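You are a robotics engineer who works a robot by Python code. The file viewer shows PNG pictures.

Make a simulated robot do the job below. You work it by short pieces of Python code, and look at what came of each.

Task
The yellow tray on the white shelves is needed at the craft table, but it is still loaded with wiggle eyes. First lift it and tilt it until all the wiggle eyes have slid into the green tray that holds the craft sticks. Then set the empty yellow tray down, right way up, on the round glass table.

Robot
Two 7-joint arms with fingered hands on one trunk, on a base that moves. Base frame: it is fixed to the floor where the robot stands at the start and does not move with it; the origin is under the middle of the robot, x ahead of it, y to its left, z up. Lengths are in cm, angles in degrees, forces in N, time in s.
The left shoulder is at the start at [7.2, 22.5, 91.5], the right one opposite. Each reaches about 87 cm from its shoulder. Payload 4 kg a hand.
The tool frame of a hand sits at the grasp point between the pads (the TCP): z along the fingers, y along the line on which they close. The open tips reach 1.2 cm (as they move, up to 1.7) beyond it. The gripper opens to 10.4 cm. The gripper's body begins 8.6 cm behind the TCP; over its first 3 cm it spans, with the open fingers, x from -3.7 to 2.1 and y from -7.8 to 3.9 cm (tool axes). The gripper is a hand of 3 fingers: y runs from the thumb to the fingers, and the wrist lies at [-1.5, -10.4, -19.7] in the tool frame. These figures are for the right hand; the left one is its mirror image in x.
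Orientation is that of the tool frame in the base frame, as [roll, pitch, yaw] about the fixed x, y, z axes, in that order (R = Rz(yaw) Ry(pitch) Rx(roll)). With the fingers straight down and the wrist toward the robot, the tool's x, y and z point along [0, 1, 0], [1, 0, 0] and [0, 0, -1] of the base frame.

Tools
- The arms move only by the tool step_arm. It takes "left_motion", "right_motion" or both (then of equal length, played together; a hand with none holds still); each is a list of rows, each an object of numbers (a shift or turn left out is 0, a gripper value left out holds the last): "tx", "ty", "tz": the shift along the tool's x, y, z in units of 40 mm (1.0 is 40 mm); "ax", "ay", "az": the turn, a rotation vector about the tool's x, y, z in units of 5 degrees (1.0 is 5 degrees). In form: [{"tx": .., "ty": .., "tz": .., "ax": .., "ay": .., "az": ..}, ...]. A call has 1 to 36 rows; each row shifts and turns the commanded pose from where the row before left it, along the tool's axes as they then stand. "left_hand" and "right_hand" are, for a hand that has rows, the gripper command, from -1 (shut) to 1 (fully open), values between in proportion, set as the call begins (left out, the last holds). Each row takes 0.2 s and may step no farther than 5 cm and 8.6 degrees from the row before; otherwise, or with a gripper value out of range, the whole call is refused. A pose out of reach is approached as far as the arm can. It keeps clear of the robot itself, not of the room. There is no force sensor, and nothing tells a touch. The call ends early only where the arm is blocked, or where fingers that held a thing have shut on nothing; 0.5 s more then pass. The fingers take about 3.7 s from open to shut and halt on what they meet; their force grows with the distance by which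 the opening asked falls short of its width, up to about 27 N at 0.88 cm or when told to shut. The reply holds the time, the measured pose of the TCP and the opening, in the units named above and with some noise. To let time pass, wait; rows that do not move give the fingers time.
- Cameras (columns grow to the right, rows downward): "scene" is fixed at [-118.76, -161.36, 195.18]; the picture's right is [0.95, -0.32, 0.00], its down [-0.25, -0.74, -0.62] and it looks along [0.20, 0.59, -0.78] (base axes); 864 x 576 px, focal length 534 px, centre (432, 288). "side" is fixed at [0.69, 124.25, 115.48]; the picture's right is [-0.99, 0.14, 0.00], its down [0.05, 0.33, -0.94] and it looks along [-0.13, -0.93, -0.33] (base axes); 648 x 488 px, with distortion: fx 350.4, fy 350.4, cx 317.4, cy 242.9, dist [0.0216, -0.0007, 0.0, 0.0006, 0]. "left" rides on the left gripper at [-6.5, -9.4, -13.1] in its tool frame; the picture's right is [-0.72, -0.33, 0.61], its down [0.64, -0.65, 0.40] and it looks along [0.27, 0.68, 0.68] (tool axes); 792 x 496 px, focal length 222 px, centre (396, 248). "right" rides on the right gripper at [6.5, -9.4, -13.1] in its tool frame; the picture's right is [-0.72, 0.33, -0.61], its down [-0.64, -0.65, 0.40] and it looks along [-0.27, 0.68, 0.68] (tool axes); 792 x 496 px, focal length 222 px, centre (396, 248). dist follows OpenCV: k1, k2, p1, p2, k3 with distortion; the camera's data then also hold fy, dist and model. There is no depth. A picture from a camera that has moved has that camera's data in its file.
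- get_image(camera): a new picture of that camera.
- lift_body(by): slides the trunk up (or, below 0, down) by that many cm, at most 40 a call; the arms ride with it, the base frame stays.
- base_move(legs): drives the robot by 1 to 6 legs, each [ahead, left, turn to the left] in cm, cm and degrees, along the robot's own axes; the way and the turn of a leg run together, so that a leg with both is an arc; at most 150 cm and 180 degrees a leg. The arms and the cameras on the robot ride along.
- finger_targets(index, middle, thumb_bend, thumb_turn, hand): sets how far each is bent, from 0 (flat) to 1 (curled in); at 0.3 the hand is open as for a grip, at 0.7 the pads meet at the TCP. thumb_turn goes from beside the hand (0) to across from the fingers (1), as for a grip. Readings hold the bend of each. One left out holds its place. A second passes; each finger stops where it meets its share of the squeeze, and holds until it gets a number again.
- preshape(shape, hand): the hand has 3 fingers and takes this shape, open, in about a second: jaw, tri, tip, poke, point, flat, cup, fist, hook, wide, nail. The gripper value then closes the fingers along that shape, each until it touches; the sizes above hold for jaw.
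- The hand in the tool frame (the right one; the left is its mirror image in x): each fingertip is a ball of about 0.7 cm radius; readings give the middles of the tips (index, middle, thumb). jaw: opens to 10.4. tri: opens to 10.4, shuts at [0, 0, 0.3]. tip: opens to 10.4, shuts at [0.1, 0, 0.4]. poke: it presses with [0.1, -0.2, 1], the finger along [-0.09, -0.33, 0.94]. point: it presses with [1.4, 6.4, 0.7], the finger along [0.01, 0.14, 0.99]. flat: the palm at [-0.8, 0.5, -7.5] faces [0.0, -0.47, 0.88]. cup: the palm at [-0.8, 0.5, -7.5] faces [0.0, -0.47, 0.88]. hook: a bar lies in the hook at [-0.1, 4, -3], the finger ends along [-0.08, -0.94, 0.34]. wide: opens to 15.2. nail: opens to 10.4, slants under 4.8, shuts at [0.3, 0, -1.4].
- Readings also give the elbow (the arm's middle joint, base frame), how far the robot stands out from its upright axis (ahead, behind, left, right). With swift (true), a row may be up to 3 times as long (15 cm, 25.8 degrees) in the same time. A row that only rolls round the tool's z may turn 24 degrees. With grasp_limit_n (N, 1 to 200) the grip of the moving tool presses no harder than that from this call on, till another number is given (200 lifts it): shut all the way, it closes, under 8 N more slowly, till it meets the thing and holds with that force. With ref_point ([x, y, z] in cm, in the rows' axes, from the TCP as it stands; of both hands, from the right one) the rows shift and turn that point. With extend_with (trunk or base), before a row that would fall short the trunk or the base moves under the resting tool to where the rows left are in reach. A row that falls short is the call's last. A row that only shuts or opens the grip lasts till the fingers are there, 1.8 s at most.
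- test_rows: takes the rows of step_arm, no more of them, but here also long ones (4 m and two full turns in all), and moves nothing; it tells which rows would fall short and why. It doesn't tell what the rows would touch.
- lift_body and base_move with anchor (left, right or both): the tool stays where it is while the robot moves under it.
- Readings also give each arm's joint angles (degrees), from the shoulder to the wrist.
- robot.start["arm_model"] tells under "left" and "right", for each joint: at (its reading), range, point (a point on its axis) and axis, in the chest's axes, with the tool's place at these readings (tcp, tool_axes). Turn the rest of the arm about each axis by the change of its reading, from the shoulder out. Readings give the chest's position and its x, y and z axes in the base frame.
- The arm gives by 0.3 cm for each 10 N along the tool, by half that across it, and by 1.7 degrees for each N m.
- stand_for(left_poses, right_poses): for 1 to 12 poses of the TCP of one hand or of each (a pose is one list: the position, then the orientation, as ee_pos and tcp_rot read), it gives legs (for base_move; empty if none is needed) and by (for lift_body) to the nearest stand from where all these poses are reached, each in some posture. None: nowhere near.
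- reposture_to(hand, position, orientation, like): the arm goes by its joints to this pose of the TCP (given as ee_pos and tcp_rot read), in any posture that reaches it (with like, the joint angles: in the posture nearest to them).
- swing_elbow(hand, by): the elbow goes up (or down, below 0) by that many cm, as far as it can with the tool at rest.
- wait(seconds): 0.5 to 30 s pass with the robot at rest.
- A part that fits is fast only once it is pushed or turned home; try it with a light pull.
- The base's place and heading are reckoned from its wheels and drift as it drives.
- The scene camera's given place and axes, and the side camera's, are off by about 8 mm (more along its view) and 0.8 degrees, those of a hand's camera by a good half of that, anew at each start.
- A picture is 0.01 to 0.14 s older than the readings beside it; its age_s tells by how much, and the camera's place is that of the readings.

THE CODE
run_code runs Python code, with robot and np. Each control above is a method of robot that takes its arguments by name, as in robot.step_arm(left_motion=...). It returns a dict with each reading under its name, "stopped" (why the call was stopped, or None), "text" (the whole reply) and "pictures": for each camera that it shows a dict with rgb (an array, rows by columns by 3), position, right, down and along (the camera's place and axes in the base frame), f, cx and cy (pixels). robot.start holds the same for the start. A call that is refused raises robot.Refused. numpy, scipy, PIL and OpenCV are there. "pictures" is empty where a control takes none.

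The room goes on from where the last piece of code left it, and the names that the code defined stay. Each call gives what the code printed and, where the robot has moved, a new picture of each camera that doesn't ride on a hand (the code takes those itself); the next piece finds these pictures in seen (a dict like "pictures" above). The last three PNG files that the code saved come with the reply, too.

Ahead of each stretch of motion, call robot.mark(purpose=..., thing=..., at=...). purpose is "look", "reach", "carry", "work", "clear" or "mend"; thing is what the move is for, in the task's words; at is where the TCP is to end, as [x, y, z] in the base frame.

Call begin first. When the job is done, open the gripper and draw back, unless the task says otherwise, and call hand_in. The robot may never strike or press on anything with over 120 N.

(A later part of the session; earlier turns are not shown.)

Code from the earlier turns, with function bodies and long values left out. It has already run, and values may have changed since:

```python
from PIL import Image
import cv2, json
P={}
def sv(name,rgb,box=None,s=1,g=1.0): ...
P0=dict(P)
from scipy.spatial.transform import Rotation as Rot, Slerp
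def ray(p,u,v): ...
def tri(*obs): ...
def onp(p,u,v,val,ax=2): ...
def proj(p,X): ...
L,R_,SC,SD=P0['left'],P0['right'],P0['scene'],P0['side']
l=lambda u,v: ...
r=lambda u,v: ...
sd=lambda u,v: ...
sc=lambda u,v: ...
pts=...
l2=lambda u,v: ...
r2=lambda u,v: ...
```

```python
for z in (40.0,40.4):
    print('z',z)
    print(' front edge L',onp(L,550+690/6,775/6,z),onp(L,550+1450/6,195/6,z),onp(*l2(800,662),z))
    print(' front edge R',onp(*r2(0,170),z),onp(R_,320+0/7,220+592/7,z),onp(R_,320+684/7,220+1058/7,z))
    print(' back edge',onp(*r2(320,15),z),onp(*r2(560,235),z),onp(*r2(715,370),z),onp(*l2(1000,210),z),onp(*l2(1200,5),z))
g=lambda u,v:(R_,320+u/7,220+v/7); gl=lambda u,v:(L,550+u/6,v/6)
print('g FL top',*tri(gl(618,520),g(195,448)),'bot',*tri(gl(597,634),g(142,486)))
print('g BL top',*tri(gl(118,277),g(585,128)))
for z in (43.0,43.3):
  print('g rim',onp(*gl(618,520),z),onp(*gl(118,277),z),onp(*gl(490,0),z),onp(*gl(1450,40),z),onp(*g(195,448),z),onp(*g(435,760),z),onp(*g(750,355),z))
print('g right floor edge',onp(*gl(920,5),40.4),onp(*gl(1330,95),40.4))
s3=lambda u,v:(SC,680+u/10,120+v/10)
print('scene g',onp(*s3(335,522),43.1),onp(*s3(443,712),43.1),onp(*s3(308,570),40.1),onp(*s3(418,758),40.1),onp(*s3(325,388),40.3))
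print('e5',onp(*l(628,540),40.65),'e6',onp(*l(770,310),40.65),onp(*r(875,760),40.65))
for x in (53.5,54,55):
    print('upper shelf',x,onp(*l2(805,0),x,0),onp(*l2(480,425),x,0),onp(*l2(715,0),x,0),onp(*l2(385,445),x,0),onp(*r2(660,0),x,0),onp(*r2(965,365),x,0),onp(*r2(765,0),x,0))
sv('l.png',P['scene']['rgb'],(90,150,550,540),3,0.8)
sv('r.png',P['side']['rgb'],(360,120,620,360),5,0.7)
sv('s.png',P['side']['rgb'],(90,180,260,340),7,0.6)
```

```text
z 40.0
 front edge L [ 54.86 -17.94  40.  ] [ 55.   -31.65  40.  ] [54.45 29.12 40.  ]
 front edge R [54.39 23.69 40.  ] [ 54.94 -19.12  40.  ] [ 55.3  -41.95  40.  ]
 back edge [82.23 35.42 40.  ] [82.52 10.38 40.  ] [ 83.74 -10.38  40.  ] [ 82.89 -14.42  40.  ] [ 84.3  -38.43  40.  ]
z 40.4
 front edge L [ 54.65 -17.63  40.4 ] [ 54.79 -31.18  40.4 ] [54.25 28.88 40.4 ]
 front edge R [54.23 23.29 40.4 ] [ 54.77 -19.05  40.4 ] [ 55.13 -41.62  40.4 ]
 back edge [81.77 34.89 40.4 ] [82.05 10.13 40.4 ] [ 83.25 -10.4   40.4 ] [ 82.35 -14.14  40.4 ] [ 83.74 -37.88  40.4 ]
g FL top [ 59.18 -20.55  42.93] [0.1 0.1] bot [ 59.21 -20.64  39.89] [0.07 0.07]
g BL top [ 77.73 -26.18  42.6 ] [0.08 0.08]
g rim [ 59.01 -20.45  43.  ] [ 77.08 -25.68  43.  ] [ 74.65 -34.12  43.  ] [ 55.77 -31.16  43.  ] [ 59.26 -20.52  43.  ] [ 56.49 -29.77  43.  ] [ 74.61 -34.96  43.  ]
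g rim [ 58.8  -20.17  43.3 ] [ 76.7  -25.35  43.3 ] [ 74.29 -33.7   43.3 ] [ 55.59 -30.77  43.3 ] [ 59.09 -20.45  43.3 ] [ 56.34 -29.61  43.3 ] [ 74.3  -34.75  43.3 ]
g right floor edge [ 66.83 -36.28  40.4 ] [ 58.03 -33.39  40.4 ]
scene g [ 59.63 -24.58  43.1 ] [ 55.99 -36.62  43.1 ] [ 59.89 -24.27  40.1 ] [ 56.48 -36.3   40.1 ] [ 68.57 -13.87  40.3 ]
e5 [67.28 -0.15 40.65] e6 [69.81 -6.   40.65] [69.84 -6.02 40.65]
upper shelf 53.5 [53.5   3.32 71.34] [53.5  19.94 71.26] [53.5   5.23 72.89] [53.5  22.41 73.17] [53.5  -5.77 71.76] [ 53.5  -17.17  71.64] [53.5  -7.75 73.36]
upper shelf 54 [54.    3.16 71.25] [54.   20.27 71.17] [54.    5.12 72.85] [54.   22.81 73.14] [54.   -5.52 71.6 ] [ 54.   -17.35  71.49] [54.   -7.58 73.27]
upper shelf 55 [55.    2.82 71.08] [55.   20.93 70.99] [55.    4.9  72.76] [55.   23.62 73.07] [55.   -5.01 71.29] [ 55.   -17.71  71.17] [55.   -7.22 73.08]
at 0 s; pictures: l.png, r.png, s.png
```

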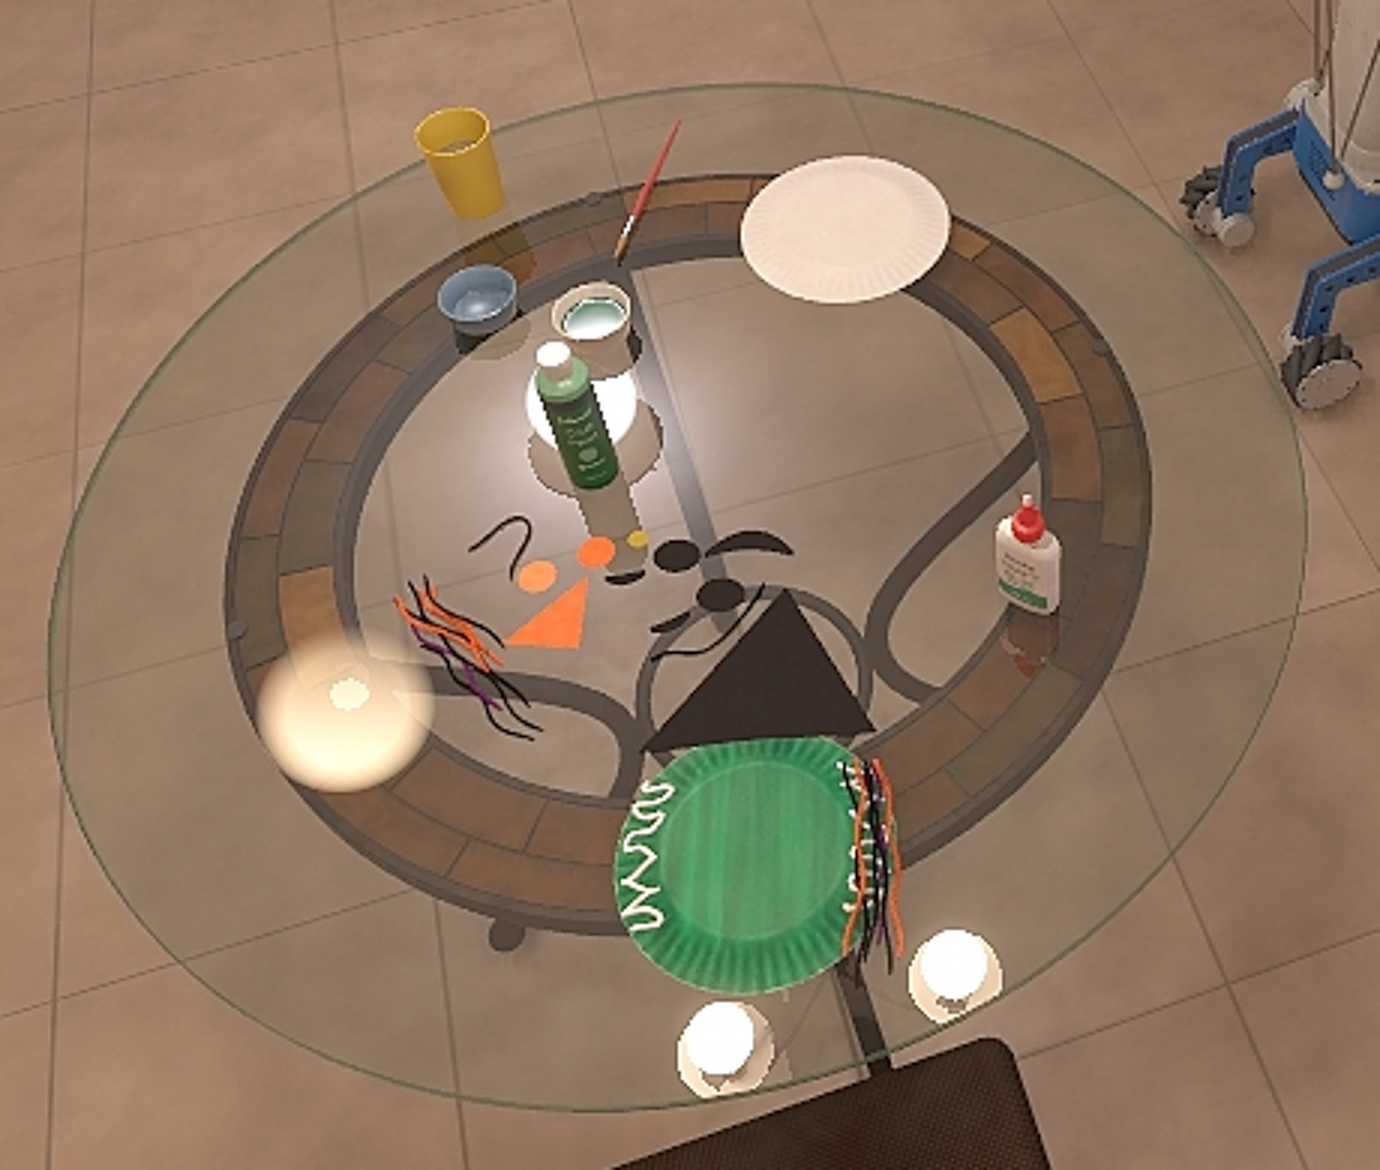

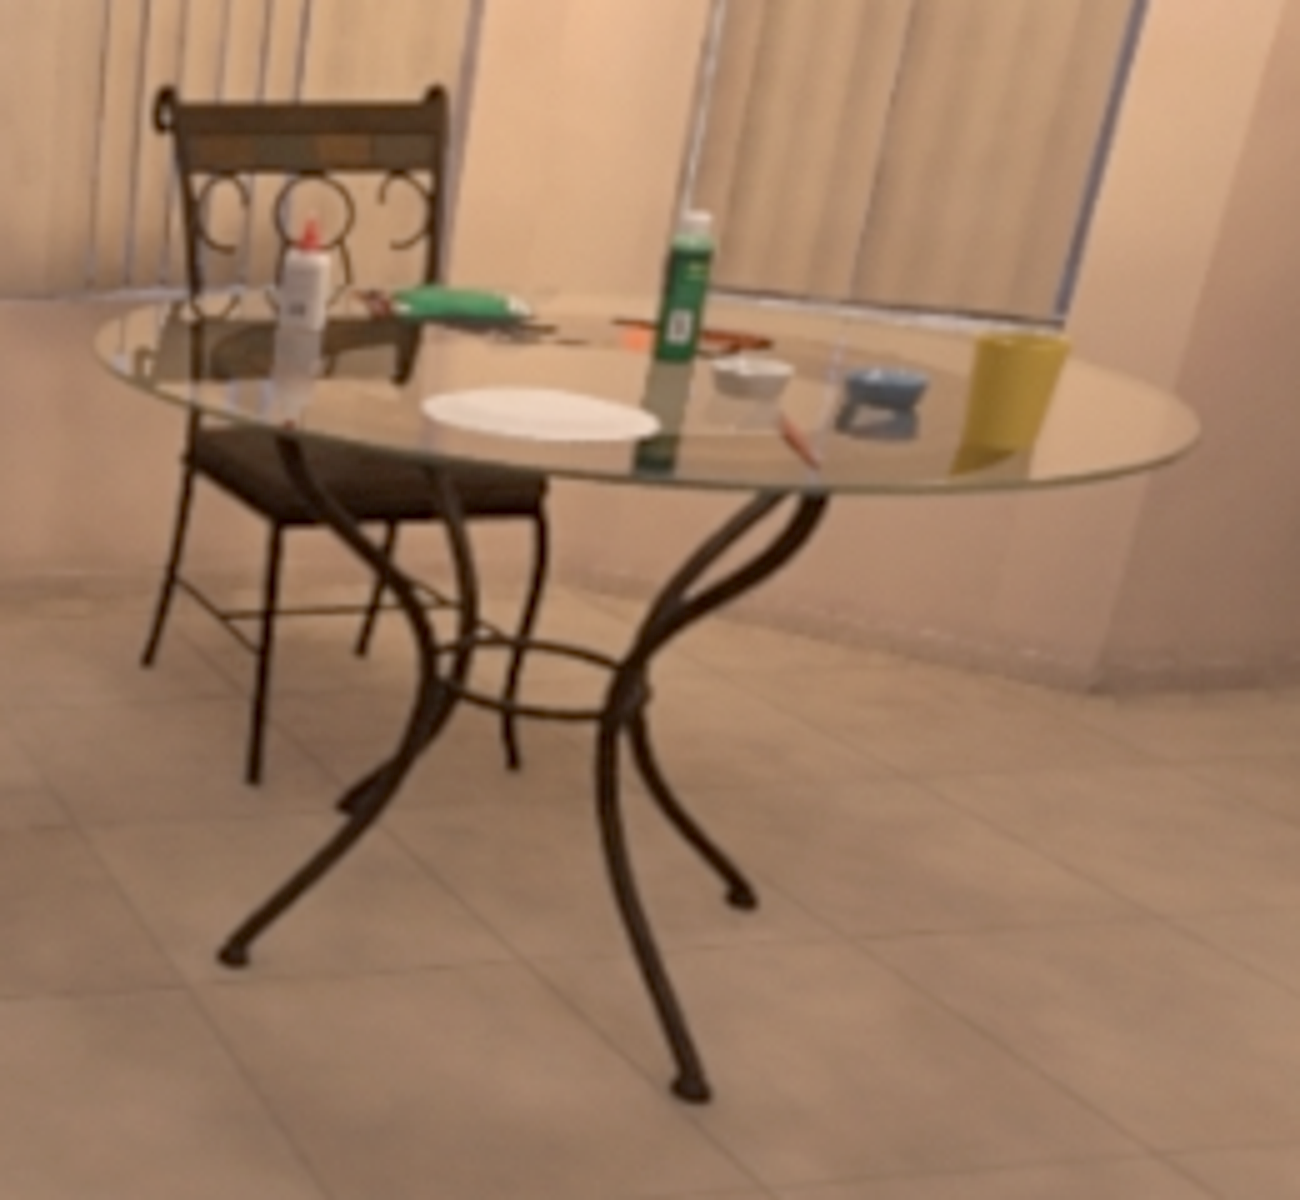

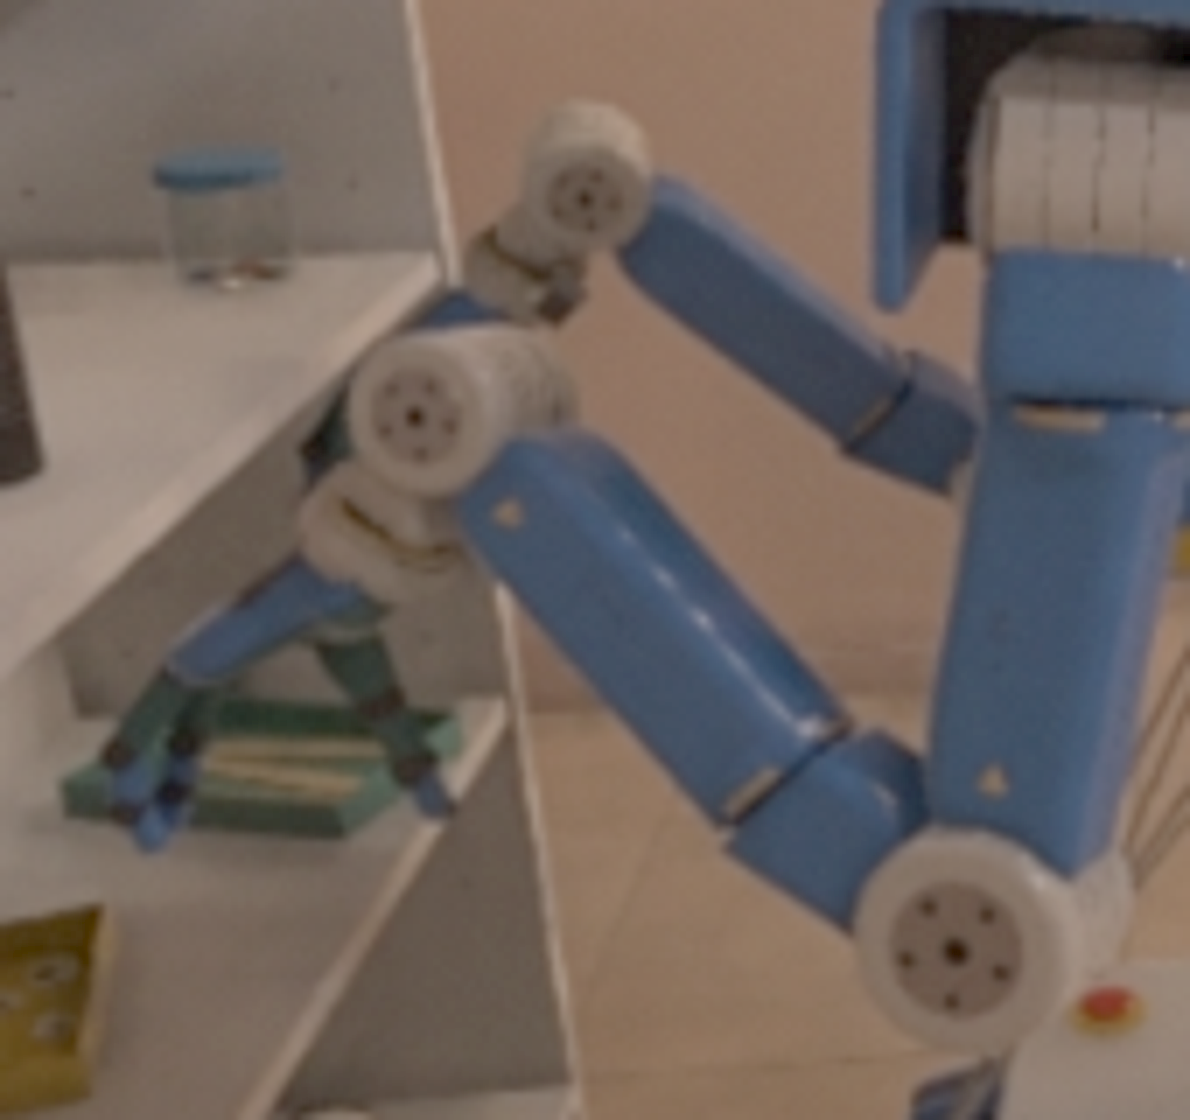

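```python
S=robot.start
def Rm(rpy): return Rot.from_euler('xyz',rpy,degrees=True).as_matrix()
def rpy(R): return Rot.from_matrix(R).as_euler('xyz',degrees=True)
def ov(name,p,pts=(),lines=(),box=None,s=4,g=0.7):
    im=Image.fromarray(np.asarray(p['rgb']).astype(np.uint8))
    if box is None: box=(0,0,im.width,im.height)
    im=im.crop(box);im=im.resize((int(im.width*s),int(im.height*s)),Image.BICUBIC)
    a=np.ascontiguousarray(((np.asarray(im)/255.)**g*255).astype(np.uint8))
    T=lambda X:((proj(p,X)-np.array(box[:2]))*s).round().astype(int)
    for X in pts:
        q=T(X)[0];cv2.circle(a,(int(q[0]),int(q[1])),3,(255,0,0),-1)
    for Ln in lines:
        cv2.polylines(a,[T(np.array(Ln)).astype(np.int32)],True,(0,255,255),1)
    Image.fromarray(a).save(name)
Rr=Rm(S['right_tcp_rot']);pr=np.array(S['right_ee_pos'])
Rl=Rm(S['left_tcp_rot']);pl=np.array(S['left_ee_pos'])
ov('r.png',R_,[pr+Rr@np.array(t) for t in S['right_fingertips']]+[pr],box=(330,170,560,400),s=5)
ov('l.png',L,[pl+Rl@np.array(t) for t in S['left_fingertips']]+[pl],box=(300,180,420,280),s=9)
AM=S['arm_model']
def fk(h,q,chest=None,CA=None):
    m=AM[h];T=np.eye(4);pts=[];axs=[]
    for i in range(7):
        a=np.array(m['axis'][i]);p=np.array(m['point'][i])
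        pts.append(T[:3,:3]@p+T[:3,3]);axs.append(T[:3,:3]@a)
        R=Rot.from_rotvec(a/np.linalg.norm(a)*np.radians(q[i]-m['at'][i])).as_matrix()
        Ti=np.eye(4);Ti[:3,:3]=R;Ti[:3,3]=p-R@p;T=T@Ti
    c=np.array(S['chest position'] if chest is None else chest);CA=np.eye(3) if CA is None else CA
    return c+CA@(T[:3,:3]@np.array(m['tcp'])+T[:3,3]),CA@T[:3,:3]@np.array(m['tool_axes']).T,np.array(pts)@CA.T+c,np.array(axs)@CA.T
print(fk('right',S['right_joint angles']))
print(fk('left',S['left_joint angles']))
ov('s.png',SD,list(fk('left',S['left_joint angles'])[2])+list(fk('right',S['right_joint angles'])[2])+[pl+Rl@np.array(t) for t in S['left_fingertips']],box=(90,180,260,340),s=7,g=0.6)
```

```text
(array([ 49.67, -18.93,  63.05]), array([[-0.,  1.,  0.],
       [ 1.,  0.,  0.],
       [ 0.,  0., -1.]]), array([[  7.05, -15.53,  91.46],
       [  7.45, -22.52,  91.5 ],
       [  9.32, -24.4 ,  82.27],
       [ 16.61, -28.3 ,  61.24],
       [ 25.39, -25.88,  66.81],
       [ 39.17, -20.45,  82.75],
       [ 42.5 , -20.45,  78.36]]), array([[-0.  , -0.96,  0.3 ],
       [-0.98, -0.06, -0.19],
       [ 0.19, -0.2 , -0.96],
       [ 0.12, -0.97,  0.22],
       [ 0.63,  0.25,  0.73],
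       [ 0.2 , -0.97,  0.15],
       [ 0.6 ,  0.  , -0.8 ]]))
(array([46.05, 15.35, 61.32]), array([[-0.,  1.,  0.],
       [ 1.,  0., -0.],
       [-0.,  0., -1.]]), array([[ 7.05, 15.47, 91.46],
       [ 7.27, 22.46, 91.47],
       [ 8.29, 24.37, 82.12],
       [13.53, 27.99, 60.43],
       [22.08, 24.33, 65.65],
       [35.56, 16.88, 81.02],
       [38.88, 16.88, 76.63]]), array([[ 0.  , -0.96, -0.3 ],
       [ 0.99, -0.03,  0.1 ],
       [-0.11, -0.2 ,  0.97],
       [-0.27, -0.94, -0.22],
       [-0.62,  0.34, -0.71],
       [-0.28, -0.94, -0.21],
       [-0.6 ,  0.  ,  0.8 ]]))
at 0 s; pictures: r.png, l.png, s.png
```

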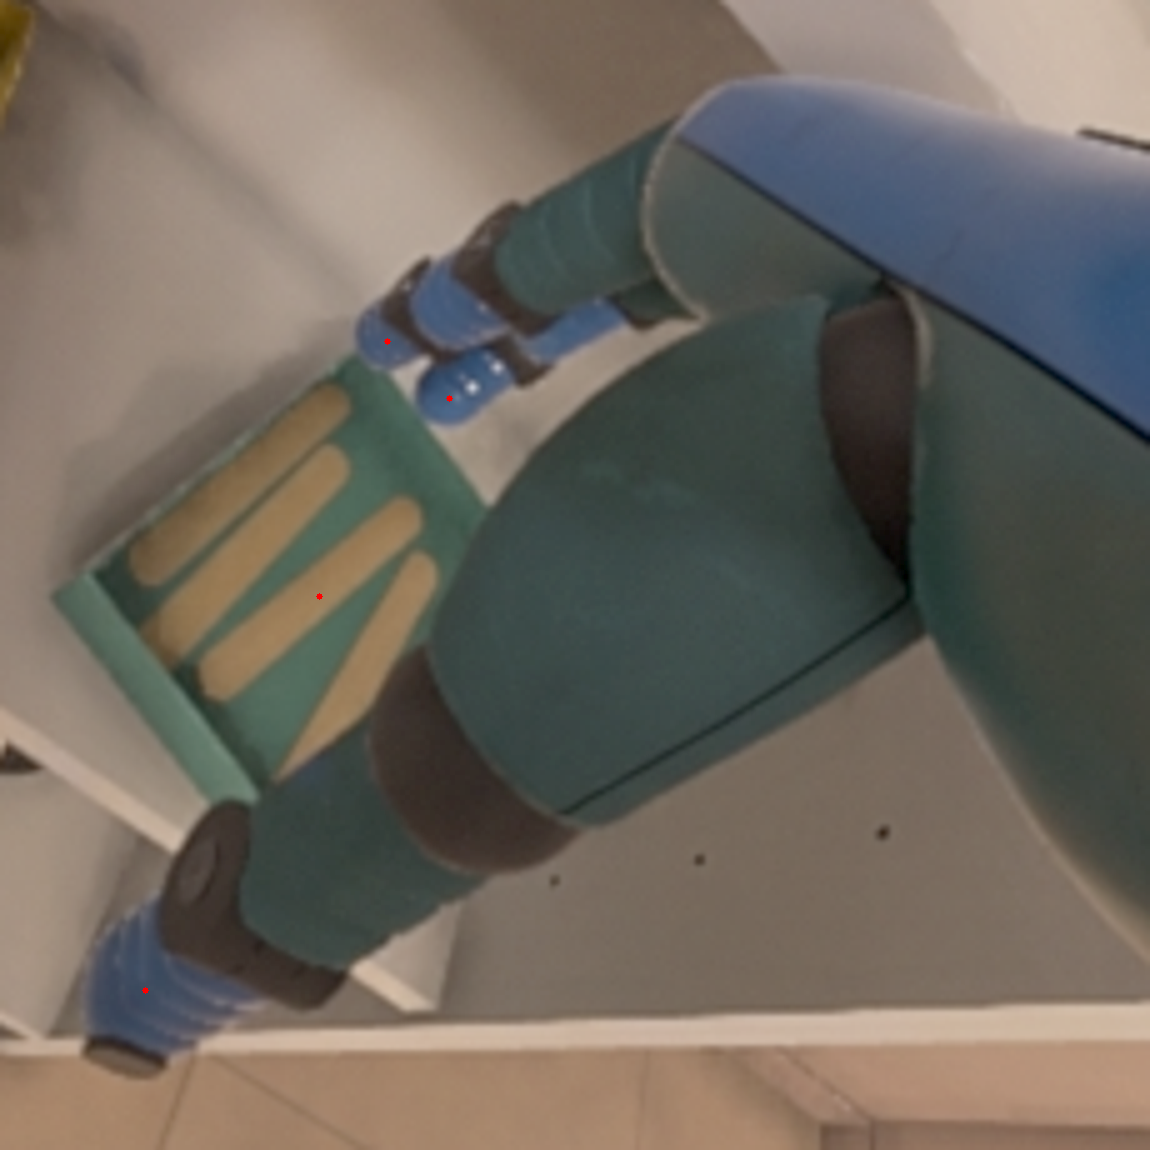

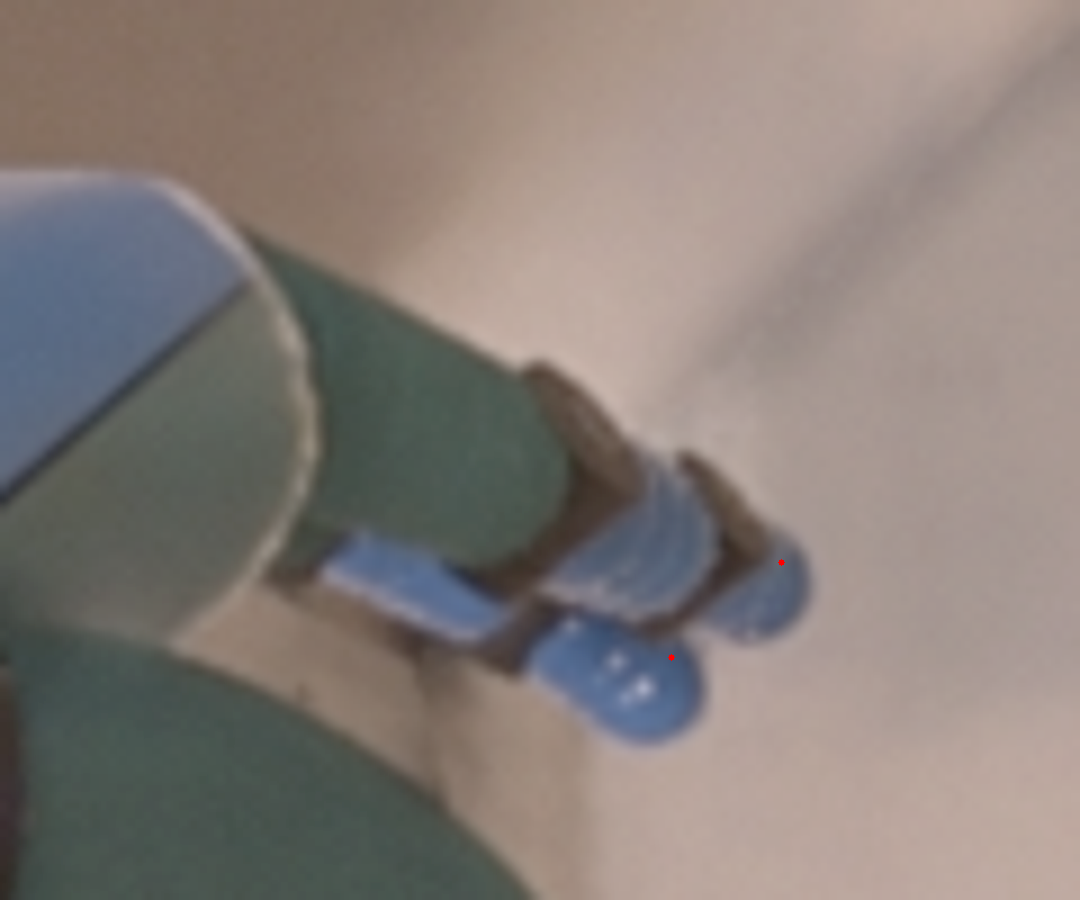

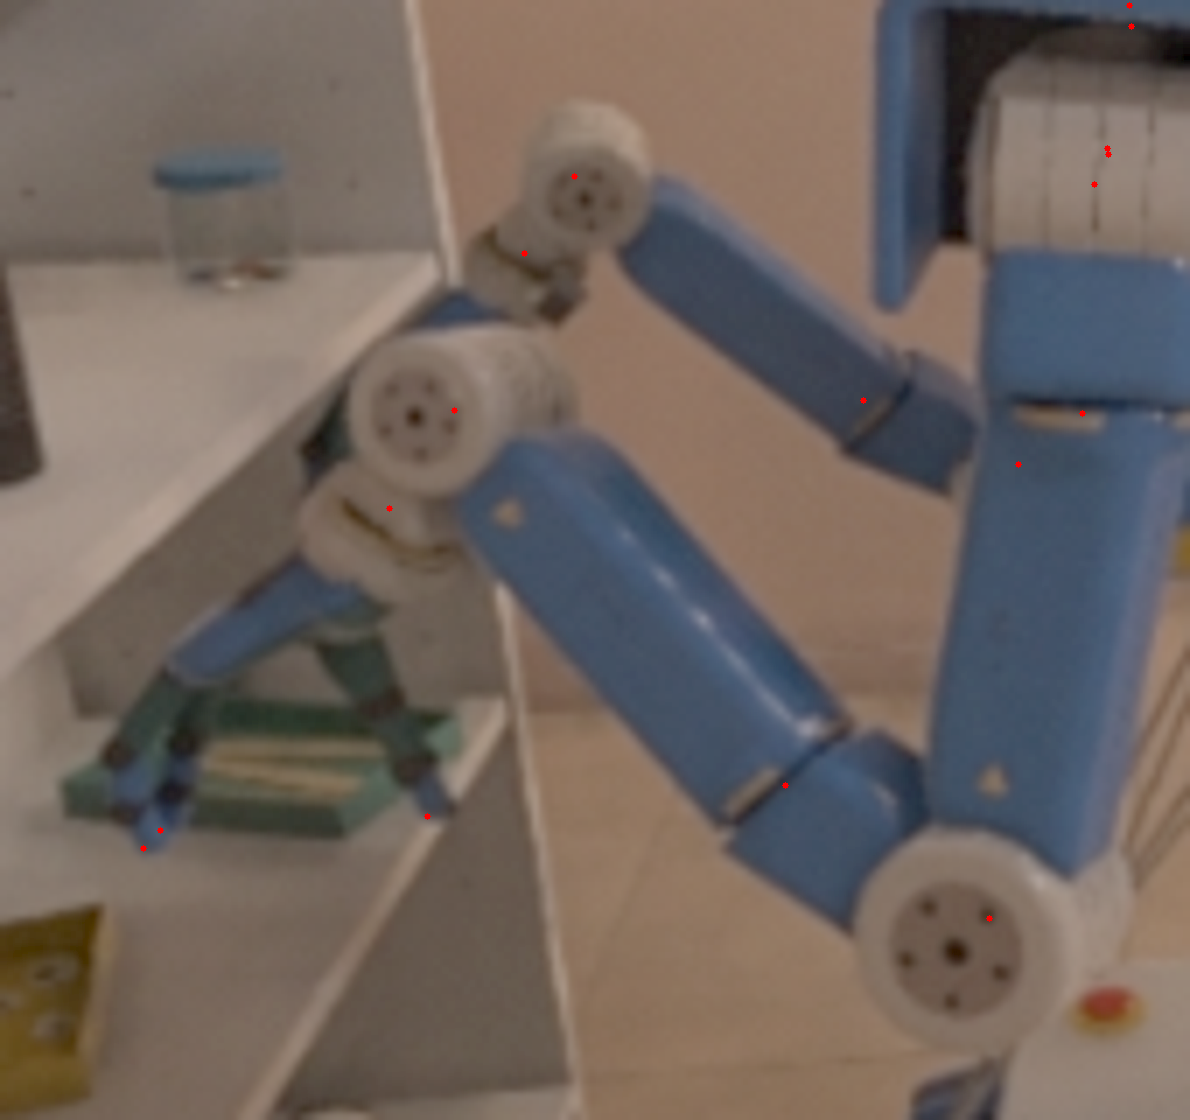

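```python
s7=lambda u,v:(SD,90+(u-3)/7,180+(v+15)/7)
for k,(u,v) in {'tip':(150,830),'thumb':(432,800),'pip':(103,765),'knuckle':(168,662),'back':(240,595),'back2':(303,552),'flange':(300,505),'flange2':(335,465),'wristL':(352,400),'wristT':(420,328),'flangeB':(440,605),'thumbbase':(392,612),'thumbmid':(405,705)}.items():
    X=onp(*s7(u,v),16.5,1);print(k,Rl.T@(X-pl))
# side panel front edge in right camera
for (u,v) in [(700,757),(840,748),(1135,742),(1150,756),(840,758)]:
    print((u,v),onp(*r2(u,v),54.0,0),onp(*r2(u,v),54.7,0))
print('left cam panel',onp(*l2(1584,232),54.3,0),onp(*l2(1510,325),54.3,0))
print('bottom corner',*tri(l2(1510,325),r2(678,755)))
print('left panel', onp(*l2(800,668),40.2), onp(*l2(545,690),54,0))
sv('r.png',R_['rgb'],(310,320,610,420),5,0.7)
```

```text
tip [1.05 5.72 0.25]
thumb [ 1.03 -6.41 -0.31]
pip [ 1.05  7.06 -3.15]
knuckle [ 1.05  3.49 -7.97]
back [  1.04  -0.01 -10.98]
back2 [  1.03  -2.92 -12.86]
flange [  1.03  -3.17 -15.07]
flange2 [  1.03  -4.89 -16.85]
wristL [  1.03  -6.06 -19.8 ]
wristT [  1.02  -9.32 -22.92]
flangeB [ 1.03 -8.19 -9.97]
thumbbase [ 1.03 -6.13 -9.76]
thumbmid [ 1.03 -5.98 -5.17]
(700, 757) [ 54.   -41.72  14.2 ] [ 54.7  -43.21  11.06]
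(840, 748) [ 54.   -40.4   42.67] [ 54.7  -41.83  40.98]
(1135, 742) [ 54.   -40.65  65.6 ] [ 54.7  -42.09  65.07]
(1150, 756) [ 54.   -42.22  65.62] [ 54.7  -43.73  65.09]
(840, 758) [ 54.   -42.23  40.84] [ 54.7  -43.74  39.05]
left cam panel [ 54.3  -41.12  19.24] [ 54.3  -40.28   8.87]
bottom corner [ 54.61 -41.83   6.85] [0.23 0.23]
left panel [53.88 29.22 40.2 ] [54.   37.08 59.02]
at 0 s; pictures: r.png
```

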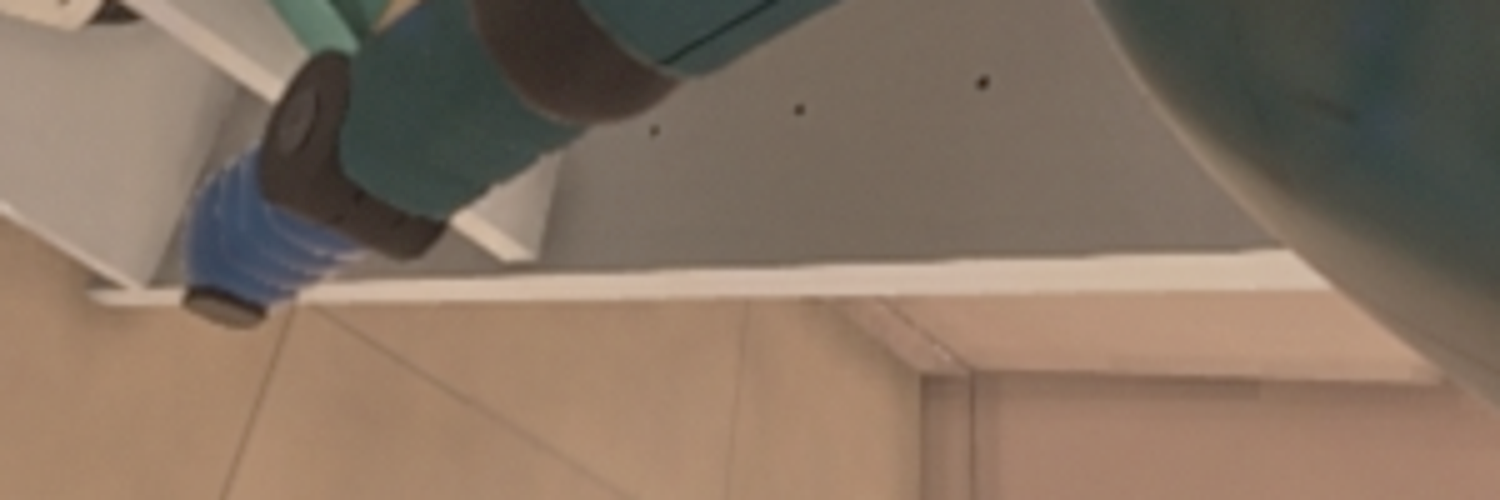

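```python
from scipy.optimize import least_squares
Rz=lambda a:Rot.from_euler('z',a,degrees=True).as_matrix()
Rx=lambda a:Rot.from_euler('x',a,degrees=True).as_matrix()
Ry=lambda a:Rot.from_euler('y',a,degrees=True).as_matrix()
RD=np.array([[0,1,0],[1,0,0],[0,0,-1.]])
# hand points (tool) with radii
HP=[]
outl=np.array([(1.4,1.0),(4.0,-1.2),(5.3,-3.5),(3.9,-8.6),(0,-11.5),(-2.9,-13.3),(-2.9,-15.3),(-4.9,-17),(-9,-11),(-6,-8),(-4.5,-3),(-1.5,1.0)])
for a,b in zip(outl,np.roll(outl,-1,0)):
    for t in np.linspace(0,1,5)[:-1]:
        y,z=a+(b-a)*t
        for x in ((-3.7,-1,2.4) if z<-5 else ((-2.8,2.4) if z<-1 else (-1.8,1.3))): HP.append((x,y,z,0))
HP+=[(-1.5,-10.4,-19.7,5.8),(-1.5,-6.3,-14.2,4.3),(6.5,-9.8,-13.5,2.5)]
HP=np.array(HP)
BOX={'upper':((54.3,-44,71.0),(84,38,73)),'mid':((54.3,-44,38.4),(84,38,40.3)),'panel':((54.2,-43.8,0),(84,-41.6,106)),'back':((82,-44,0),(85,38,106))}
GC=np.array([66.45,-29.35,0]);GR=Rz(-16.8)
def dbox(X,lo,hi):
    d=np.maximum(np.array(lo)-X,X-np.array(hi));return np.linalg.norm(np.maximum(d,0),axis=1)+np.minimum(d.max(1),0)
def dgreen(X):
    Y=(X-GC)@GR
    return np.min([dbox(Y,lo,hi) for lo,hi in [((-9.5,6.1,40),(9.5,6.4,43.1)),((-9.5,-6.4,40),(9.5,-6.1,43.1)),((-9.5,-6.4,40),(-9.2,6.4,43.1)),((9.2,-6.4,40),(9.5,6.4,43.1)),((-9.5,-6.4,40),(9.5,6.4,40.7))]],0)
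def clear(X,r=0):
    o={k:round(float((dbox(X,*b)-r).min()),1) for k,b in BOX.items()};o['green']=round(float((dgreen(X)-r).min()),1);return o
def hclear(p,R): return clear(p+HP[:,:3]@R.T,HP[:,3])
TP=np.array([(u,v,n) for u in np.linspace(-5.5,5.5,23) for v in np.linspace(-8.5,8.5,35) for n in np.linspace(0,3,7) if abs(u)==5.5 or abs(v)==8.5 or n==0])
LIP=np.array([0,-8.5,3.])
def ik(h,p,R,q0,chest=None,CA=None,w=0.01):
    rg=np.array(AM[h]['range'])
    def f(q):
        a,B,_,_=fk(h,q,chest,CA)
        return np.r_[a-p,Rot.from_matrix(B@R.T).as_rotvec()*40,w*(q-q0)]
    s=least_squares(f,np.clip(q0,rg[:,0]+1,rg[:,1]-1),bounds=(rg[:,0],rg[:,1]));return s.x,np.linalg.norm(s.fun[:6])
def traypose(lip,yaw,phi,roll=0):
    Rt=Rz(yaw)@Ry(roll)@Rx(phi);return np.array(lip)-Rt@LIP,Rt
for beta in (15,25):
    gp=np.array([-5.4,3.8,2.1]);gR=Rx(-beta)@RD
    q=np.array(S['right_joint angles'])
    print('beta',beta)
    C0=np.array([70.35,0.43,40.3]);lip0=C0+Rz(18)@LIP
    for lip,yaw,phi in [(lip0,18,0),(lip0+[-1,0,2],18,0),((66,-13,47),8,0),((64,-20,47.5),0,10),((63,-25,47),-5,30),((63,-26,46),-12,50),((64,-26.5,45),-20,70),((65.5,-26.5,44),-27,90),((66,-26.5,43.5),-33,110),((66,-26.5,43.5),-36,125),((66,-26.5,43.5),-40,140)]:
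        c,Rt=traypose(lip,yaw,phi);p=c+Rt@gp;R=Rt@gR
        q,e=ik('right',p,R,q)
        pts=fk('right',q)[2]
        print(phi,p,'q',q.round(),round(e,2),'el',pts[3].round(),'wr',pts[5].round(),'\n    hand',hclear(p,R),'tray',clear(c+TP@Rt.T))
```

```text
beta 15
0 [64.04  2.38 42.4 ] q [ 35.  -6. -28.  56. -15. -57.  22.] 0.05 el [ 27. -16.  67.] wr [53.  3. 62.] 
    hand {'upper': 3.5, 'mid': 0.8, 'panel': 38.4, 'back': 12.4, 'green': 19.8} tray {'upper': 27.7, 'mid': 0.0, 'panel': 32.2, 'back': 3.8, 'green': 13.1}
0 [63.04  2.38 44.4 ] q [ 32.  -6. -28.  63. -14. -61.  20.] 0.0 el [ 26. -16.  66.] wr [52.  3. 64.] 
    hand {'upper': 1.7, 'mid': 2.8, 'panel': 38.5, 'back': 13.4, 'green': 20.0} tray {'upper': 25.7, 'mid': 2.0, 'panel': 32.2, 'back': 4.8, 'green': 12.8}
0 [58.94 -1.57 46.1 ] q [ 23.  -4. -28.  79. -21. -73.  25.] 0.01 el [ 22. -18.  63.] wr [48.  1. 66.] 
    hand {'upper': 2.5, 'mid': 4.5, 'panel': 36.8, 'back': 17.6, 'green': 17.0} tray {'upper': 24.0, 'mid': 3.7, 'panel': 27.8, 'back': 10.6, 'green': 6.9}
10 [58.6  -7.73 48.75] q [ 18.   0. -19.  92. -13. -76.  24.] 0.01 el [ 20. -21.  62.] wr [48. -8. 69.] 
    hand {'upper': 0.8, 'mid': 7.3, 'panel': 28.8, 'back': 18.1, 'green': 11.9} tray {'upper': 20.5, 'mid': 4.2, 'panel': 21.6, 'back': 12.5, 'green': 1.8}
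30 [ 58.59 -13.47  52.37] q [ 13.   4.  -5. 101.   8. -74.  20.] 0.01 el [ 17. -24.  61.] wr [ 48. -19.  71.] 
    hand {'upper': 0.8, 'mid': 10.6, 'panel': 17.6, 'back': 18.0, 'green': 9.5} tray {'upper': 15.5, 'mid': 4.1, 'panel': 16.1, 'back': 12.1, 'green': 1.3}
50 [ 59.51 -16.47  54.84] q [ 10.   3.   7. 102.  26. -69.  21.] 0.01 el [ 16. -24.  61.] wr [ 47. -27.  70.] 
    hand {'upper': 1.4, 'mid': 12.7, 'panel': 11.0, 'back': 17.3, 'green': 10.4} tray {'upper': 12.0, 'mid': 3.8, 'panel': 14.5, 'back': 10.9, 'green': 1.0}
70 [ 60.65 -19.91  56.25] q [  8.   1.  18.  98.  43. -61.  18.] 0.01 el [ 15. -24.  60.] wr [ 45. -32.  66.] 
    hand {'upper': 3.1, 'mid': 13.9, 'panel': 7.2, 'back': 16.9, 'green': 11.1} tray {'upper': 10.0, 'mid': 3.7, 'panel': 13.2, 'back': 9.9, 'green': 1.1}
90 [ 61.1  -23.25  56.3 ] q [  7.  -3.  28.  90.  65. -54.   7.] 0.01 el [ 14. -22.  60.] wr [ 43. -36.  60.] 
    hand {'upper': 6.1, 'mid': 13.6, 'panel': 5.7, 'back': 17.4, 'green': 11.1} tray {'upper': 10.0, 'mid': 3.7, 'panel': 12.6, 'back': 10.2, 'green': 0.9}
110 [ 59.64 -26.38  55.37] q [  9.  -8.  41.  79.  89. -57. -11.] 0.02 el [ 15. -20.  60.] wr [ 40. -37.  52.] 
    hand {'upper': 12.2, 'mid': 10.2, 'panel': 5.5, 'back': 19.5, 'green': 8.0} tray {'upper': 10.5, 'mid': 3.2, 'panel': 7.2, 'back': 9.9, 'green': 1.1}
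125 [ 57.92 -28.44  54.09] q [ 13.  -9.  51.  65. 104. -65. -22.] 0.01 el [ 16. -20.  61.] wr [ 39. -37.  46.] 
    hand {'upper': 15.1, 'mid': 6.7, 'panel': 3.7, 'back': 20.9, 'green': 5.4} tray {'upper': 11.9, 'mid': 3.2, 'panel': 4.0, 'back': 10.1, 'green': 1.3}
140 [ 56.18 -29.8   52.1 ] q [ 19.  -5.  59.  44. 117. -78. -32.] 0.03 el [ 19. -21.  61.] wr [ 38. -35.  40.] 
    hand {'upper': 17.3, 'mid': 3.1, 'panel': 2.9, 'back': 22.4, 'green': 2.9} tray {'upper': 14.3, 'mid': 3.2, 'panel': 1.6, 'back': 10.5, 'green': 1.3}
beta 25
0 [64.04  2.38 42.4 ] q [ 38.  -8. -34.  51. -23. -60.  28.] 0.06 el [ 28. -14.  67.] wr [52.  6. 61.] 
    hand {'upper': 4.6, 'mid': 0.6, 'panel': 41.2, 'back': 12.6, 'green': 20.3} tray {'upper': 27.7, 'mid': 0.0, 'panel': 32.2, 'back': 3.8, 'green': 13.1}
0 [63.04  2.38 44.4 ] q [ 35.  -7. -34.  58. -22. -65.  25.] 0.01 el [ 27. -15.  67.] wr [51.  6. 63.] 
    hand {'upper': 3.0, 'mid': 2.6, 'panel': 41.2, 'back': 13.6, 'green': 20.6} tray {'upper': 25.7, 'mid': 2.0, 'panel': 32.2, 'back': 4.8, 'green': 12.8}
0 [58.94 -1.57 46.1 ] q [ 27.  -4. -34.  74. -27. -77.  28.] 0.01 el [ 23. -17.  64.] wr [48.  4. 65.] 
    hand {'upper': 3.4, 'mid': 4.3, 'panel': 37.8, 'back': 17.7, 'green': 17.0} tray {'upper': 24.0, 'mid': 3.7, 'panel': 27.8, 'back': 10.6, 'green': 6.9}
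10 [58.6  -7.73 48.75] q [ 21.   1. -25.  88. -20. -80.  26.] 0.01 el [ 21. -21.  62.] wr [48. -4. 68.] 
    hand {'upper': 0.9, 'mid': 7.1, 'panel': 31.5, 'back': 18.1, 'green': 11.9} tray {'upper': 20.5, 'mid': 4.2, 'panel': 21.6, 'back': 12.5, 'green': 1.8}
30 [ 58.59 -13.47  52.37] q [ 15.   5. -10. 101.  -1. -78.  22.] 0.01 el [ 19. -24.  61.] wr [ 48. -16.  72.] 
    hand {'upper': 0.6, 'mid': 10.9, 'panel': 20.8, 'back': 18.0, 'green': 9.7} tray {'upper': 15.5, 'mid': 4.1, 'panel': 16.1, 'back': 12.1, 'green': 1.3}
50 [ 59.51 -16.47  54.84] q [ 12.   4.   3. 104.  15. -73.  24.] 0.01 el [ 17. -25.  61.] wr [ 47. -24.  72.] 
    hand {'upper': 0.2, 'mid': 12.9, 'panel': 13.3, 'back': 17.2, 'green': 10.5} tray {'upper': 12.0, 'mid': 3.8, 'panel': 14.5, 'back': 10.9, 'green': 1.0}
70 [ 60.65 -19.91  56.25] q [  9.   3.  14. 102.  32. -64.  23.] 0.01 el [ 15. -24.  60.] wr [ 46. -30.  69.] 
    hand {'upper': 1.8, 'mid': 14.0, 'panel': 8.2, 'back': 16.6, 'green': 11.2} tray {'upper': 10.0, 'mid': 3.7, 'panel': 13.2, 'back': 9.9, 'green': 1.1}
90 [ 61.1  -23.25  56.3 ] q [  7.  -1.  23.  96.  52. -54.  15.] 0.01 el [ 14. -23.  60.] wr [ 43. -35.  63.] 
    hand {'upper': 4.5, 'mid': 13.9, 'panel': 6.1, 'back': 17.2, 'green': 11.2} tray {'upper': 10.0, 'mid': 3.7, 'panel': 12.6, 'back': 10.2, 'green': 0.9}
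110 [ 59.64 -26.38  55.37] q [  6.  -7.  35.  86.  78. -52.  -3.] 0.02 el [ 13. -20.  60.] wr [ 40. -37.  56.] 
    hand {'upper': 10.2, 'mid': 11.9, 'panel': 5.4, 'back': 19.5, 'green': 9.1} tray {'upper': 10.5, 'mid': 3.2, 'panel': 7.2, 'back': 9.9, 'green': 1.1}
125 [ 57.92 -28.44  54.09] q [  9.  -9.  45.  75.  96. -59. -17.] 0.01 el [ 14. -19.  60.] wr [ 38. -38.  49.] 
    hand {'upper': 14.8, 'mid': 8.4, 'panel': 3.7, 'back': 21.3, 'green': 6.5} tray {'upper': 11.9, 'mid': 3.2, 'panel': 4.0, 'back': 10.1, 'green': 1.3}
140 [ 56.18 -29.8   52.1 ] q [ 14.  -8.  55.  58. 111. -69. -28.] 0.02 el [ 16. -20.  61.] wr [ 37. -36.  42.] 
    hand {'upper': 17.2, 'mid': 4.4, 'panel': 2.6, 'back': 22.7, 'green': 3.9} tray {'upper': 14.3, 'mid': 3.2, 'panel': 1.6, 'back': 10.5, 'green': 1.3}
at 0 s; pictures: none, as the robot has not moved
```

```python
from scipy.interpolate import PchipInterpolator, CubicSpline
from scipy.spatial.transform import RotationSpline
def spline(wps,dl=2.5,da=5.0,ease=True):
    ps=np.array([w[0] for w in wps],float);Rs=Rot.from_matrix([w[1] for w in wps])
    seg=np.maximum(np.linalg.norm(np.diff(ps,axis=0),axis=1)/dl,np.degrees((Rs[:-1].inv()*Rs[1:]).magnitude())/da)
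    t=np.r_[0,np.cumsum(seg)]
    n=max(2,int(np.ceil(t[-1]+(2 if ease else 0))))
    w=np.ones(n)
    if ease and n>=5: w[0]=w[-1]=0.33;w[1]=w[-2]=0.67
    s=np.r_[0,np.cumsum(w)]/w.sum()*t[-1];s=np.clip(s,0,t[-1])
    return list(zip(PchipInterpolator(t,ps)(s),RotationSpline(t,Rs)(s).as_matrix()))
def rows(path):
    out=[]
    for (p,R),(p2,R2) in zip(path[:-1],path[1:]):
        t=R.T@(p2-p)/4;a=np.degrees(Rot.from_matrix(R.T@R2).as_rotvec())/5
        out.append(dict(zip(('tx','ty','tz','ax','ay','az'),map(float,np.r_[t,a]))))
    return out
def pose(r,h='right'): return np.array(r[h+'_ee_pos']),Rm(r[h+'_tcp_rot'])
beta=17
gp=np.array([-5.4,3.7,2.1]);gR=Rx(-beta)@RD
C0=np.array([70.35,0.43,40.3]);RT0=Rz(18)
pg=C0+RT0@gp;Rg=RT0@gR
ppre=pg+RT0@np.array([-3.5,0,4.5]);Rpre=RT0@Ry(-14)@gR
path=spline([pose(S),(np.array([51.5,-12,55.5]),Rz(6)@Ry(-7)@Rx(-5)@RD),(ppre,Rpre)])
q=np.array(S['right_joint angles'])
LH=pl+(HP[:,:3]*[-1,1,1])@Rl.T;LH=np.r_[LH,[pl+Rl@np.array(t) for t in S['left_fingertips']]];LHr=np.r_[HP[:,3],[1.5]*3]
def lclear(p,R):
    X=p+HP[:,:3]@R.T;return round((np.linalg.norm(X[:,None]-LH[None],axis=2)-HP[:,3][:,None]-LHr[None]).min(),1)
for p,R in path+[(pg,Rg)]:
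    q,e=ik('right',p,R,q);print(p,q.round(),hclear(p,R),lclear(p,R))
print(robot.test_rows(right_motion=rows(path+spline([(ppre,Rpre),(pg,Rg)])[1:]))['text'])
```

```text
[ 49.76 -18.88  62.97] [  11.   12.   -6.  129.    6. -102.   15.] {'upper': 0.6, 'mid': 21.9, 'panel': 19.0, 'back': 26.9, 'green': 20.4} 16.8
[ 49.81 -18.37  62.33] [  11.   11.   -8.  128.    5. -100.   15.] {'upper': 0.6, 'mid': 21.3, 'panel': 19.6, 'back': 26.9, 'green': 19.8} 16.2
[ 49.96 -17.33  61.05] [  9.  11. -10. 128.   3. -96.  15.] {'upper': 1.3, 'mid': 20.0, 'panel': 20.8, 'back': 26.8, 'green': 18.7} 15.1
[ 50.31 -15.76  59.22] [  7.  11. -14. 126.  -0. -91.  16.] {'upper': 2.6, 'mid': 18.1, 'panel': 22.6, 'back': 26.5, 'green': 17.2} 13.7
[ 50.77 -14.16  57.51] [  6.  10. -17. 123.  -3. -86.  17.] {'upper': 3.8, 'mid': 16.4, 'panel': 24.1, 'back': 26.1, 'green': 15.9} 12.6
[ 51.31 -12.54  55.97] [  5.  10. -21. 121.  -6. -82.  17.] {'upper': 5.0, 'mid': 14.8, 'panel': 25.6, 'back': 25.6, 'green': 15.0} 11.9
[ 51.93 -10.89  54.58] [  5.   9. -23. 118.  -9. -78.  18.] {'upper': 5.9, 'mid': 13.4, 'panel': 27.2, 'back': 25.1, 'green': 14.5} 11.4
[52.73 -9.22 53.24] [  6.   8. -26. 114. -12. -75.  19.] {'upper': 6.7, 'mid': 11.9, 'panel': 28.7, 'back': 24.4, 'green': 14.4} 11.2
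[53.69 -7.54 51.97] [  7.   7. -28. 110. -15. -71.  20.] {'upper': 6.8, 'mid': 10.4, 'panel': 30.2, 'back': 23.5, 'green': 14.6} 10.2
[54.83 -5.83 50.76] [  9.   6. -30. 105. -17. -68.  21.] {'upper': 6.9, 'mid': 9.0, 'panel': 31.7, 'back': 22.4, 'green': 15.1} 9.2
[56.11 -4.11 49.64] [ 11.   4. -31. 100. -20. -65.  23.] {'upper': 7.1, 'mid': 7.8, 'panel': 33.1, 'back': 21.2, 'green': 15.7} 8.5
[57.53 -2.36 48.62] [ 14.   3. -32.  94. -22. -63.  24.] {'upper': 7.0, 'mid': 6.7, 'panel': 34.5, 'back': 19.8, 'green': 16.7} 8.1
[59.08 -0.59 47.7 ] [ 17.   1. -33.  88. -24. -60.  26.] {'upper': 6.5, 'mid': 5.8, 'panel': 36.0, 'back': 18.4, 'green': 18.0} 6.9
[60.18  0.6  47.15] [ 19.  -0. -34.  83. -26. -58.  27.] {'upper': 6.2, 'mid': 5.2, 'panel': 37.0, 'back': 17.3, 'green': 18.9} 6.3
[60.74  1.2  46.9 ] [ 20.  -1. -34.  81. -26. -57.  27.] {'upper': 6.1, 'mid': 4.9, 'panel': 37.5, 'back': 16.8, 'green': 19.3} 6.1
[64.07  2.28 42.4 ] [ 35.  -7. -29.  55. -17. -57.  23.] {'upper': 3.6, 'mid': 0.8, 'panel': 39.0, 'back': 12.4, 'green': 19.8} 4.5
every row is in reach
right fingertips at the last pose, as now bent (base frame): [[69.3, 4.5, 42.0], [70.0, 3.0, 42.4], [58.4, 0.4, 42.2]]
at 0 s; pictures: scene, side
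```

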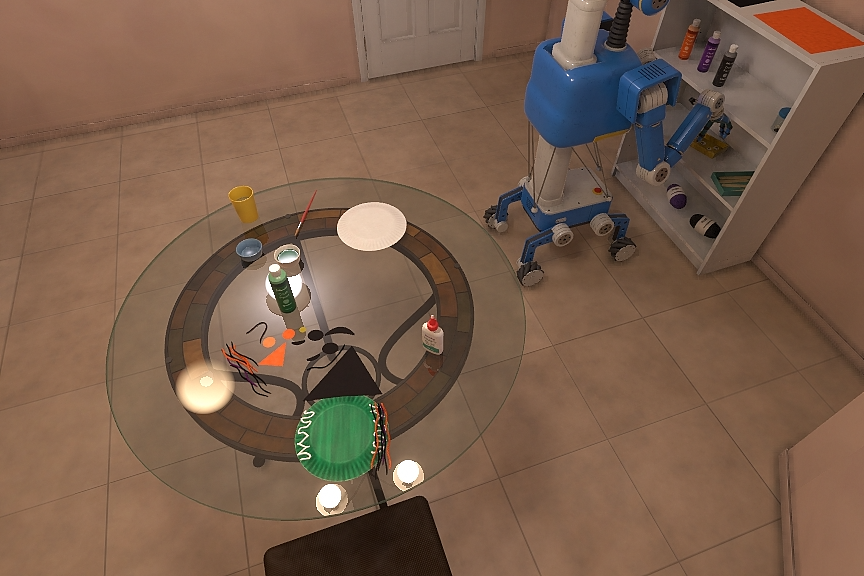

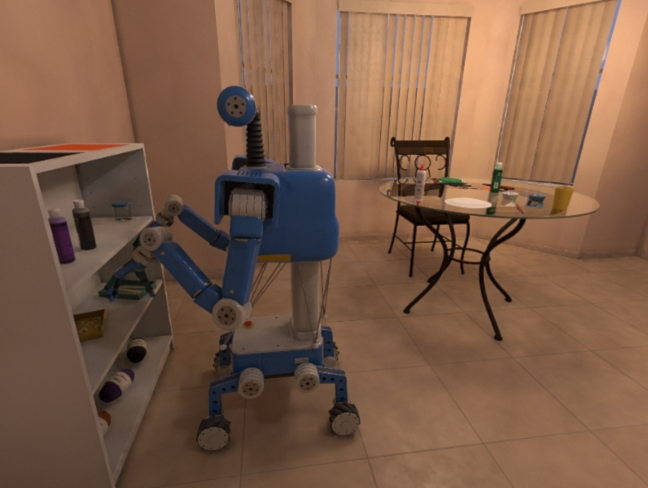

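```python
path=spline([pose(S),(np.array([49.7,-13,56]),Rz(5)@Ry(-7)@Rx(-5)@RD),(ppre,Rpre)])
robot.mark(purpose='reach',thing='yellow tray',at=pg.tolist())
res=robot.step_arm(right_motion=rows(path),right_hand=-0.25)
cmd=(ppre,Rpre)
print(res['text'])
def snap(*cs): return {c:robot.get_image(camera=c)['pictures'][c] for c in cs}
P1=snap('left','right')
def traylines(c,Rt):
    return [[c+Rt@np.array([u,v,n]) for u,v in ((-5.5,-8.5),(5.5,-8.5),(5.5,8.5),(-5.5,8.5))] for n in (0,3)]
p,R=pose(res)
tips=[p+R@np.array(t) for t in res['right_fingertips']]
ov('r.png',P1['right'],tips+[pg],traylines(C0,RT0),box=(200,80,600,400),s=4)
ov('l.png',P1['left'],tips+[pg],traylines(C0,RT0),box=(300,0,792,400),s=3)
```

```text
time_s: 3.9
left_ee_pos: [45.98, 15.48, 61.02]
left_tcp_rot: [-179.9, 0.0, 89.9]
left_finger_gap: 10.38
left_shape: jaw
left_bend: [0.3, 0.3, 0.3, 0.97]
left_fingertips: [[-0.57, 5.83, 0.36], [1.09, 5.92, 0.38], [0.0, -5.93, 0.29]]
left_joint angles: [6.0, 11.7, -15.0, 133.8, 0.9, -100.9, 20.5]
left_elbow: [13.28, 28.13, 60.61]
right_ee_pos: [60.6, 1.23, 46.93]
right_tcp_rot: [165.5, 16.6, 103.7]
right_finger_gap: 3.91
right_shape: jaw
right_bend: [0.55, 0.55, 0.55, 1.0]
right_fingertips: [[0.5, 2.68, 0.35], [-1.04, 2.77, 0.42], [-0.07, -2.73, 0.38]]
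right_joint angles: [28.2, 9.1, -47.6, 82.0, -18.7, -62.3, 41.7]
right_elbow: [24.42, -23.96, 64.22]
right joints allow a turn about the tool's z of: [40.0, -130.0]
trunk travel left (down, up): [-33.0, 61.0]
robot x, y, heading: [0.2, 0.28, 0.0]
stands out: [66.0, 32.6, 34.4, 31.4]
chest position: [0.24, 0.01, 91.36]
chest axes: [[1.0, 0.0, -0.002], [0.0, 1.0, -0.0005], [0.002, 0.0005, 1.0]]
at 4 s; pictures: scene, side, r.png, l.png
```

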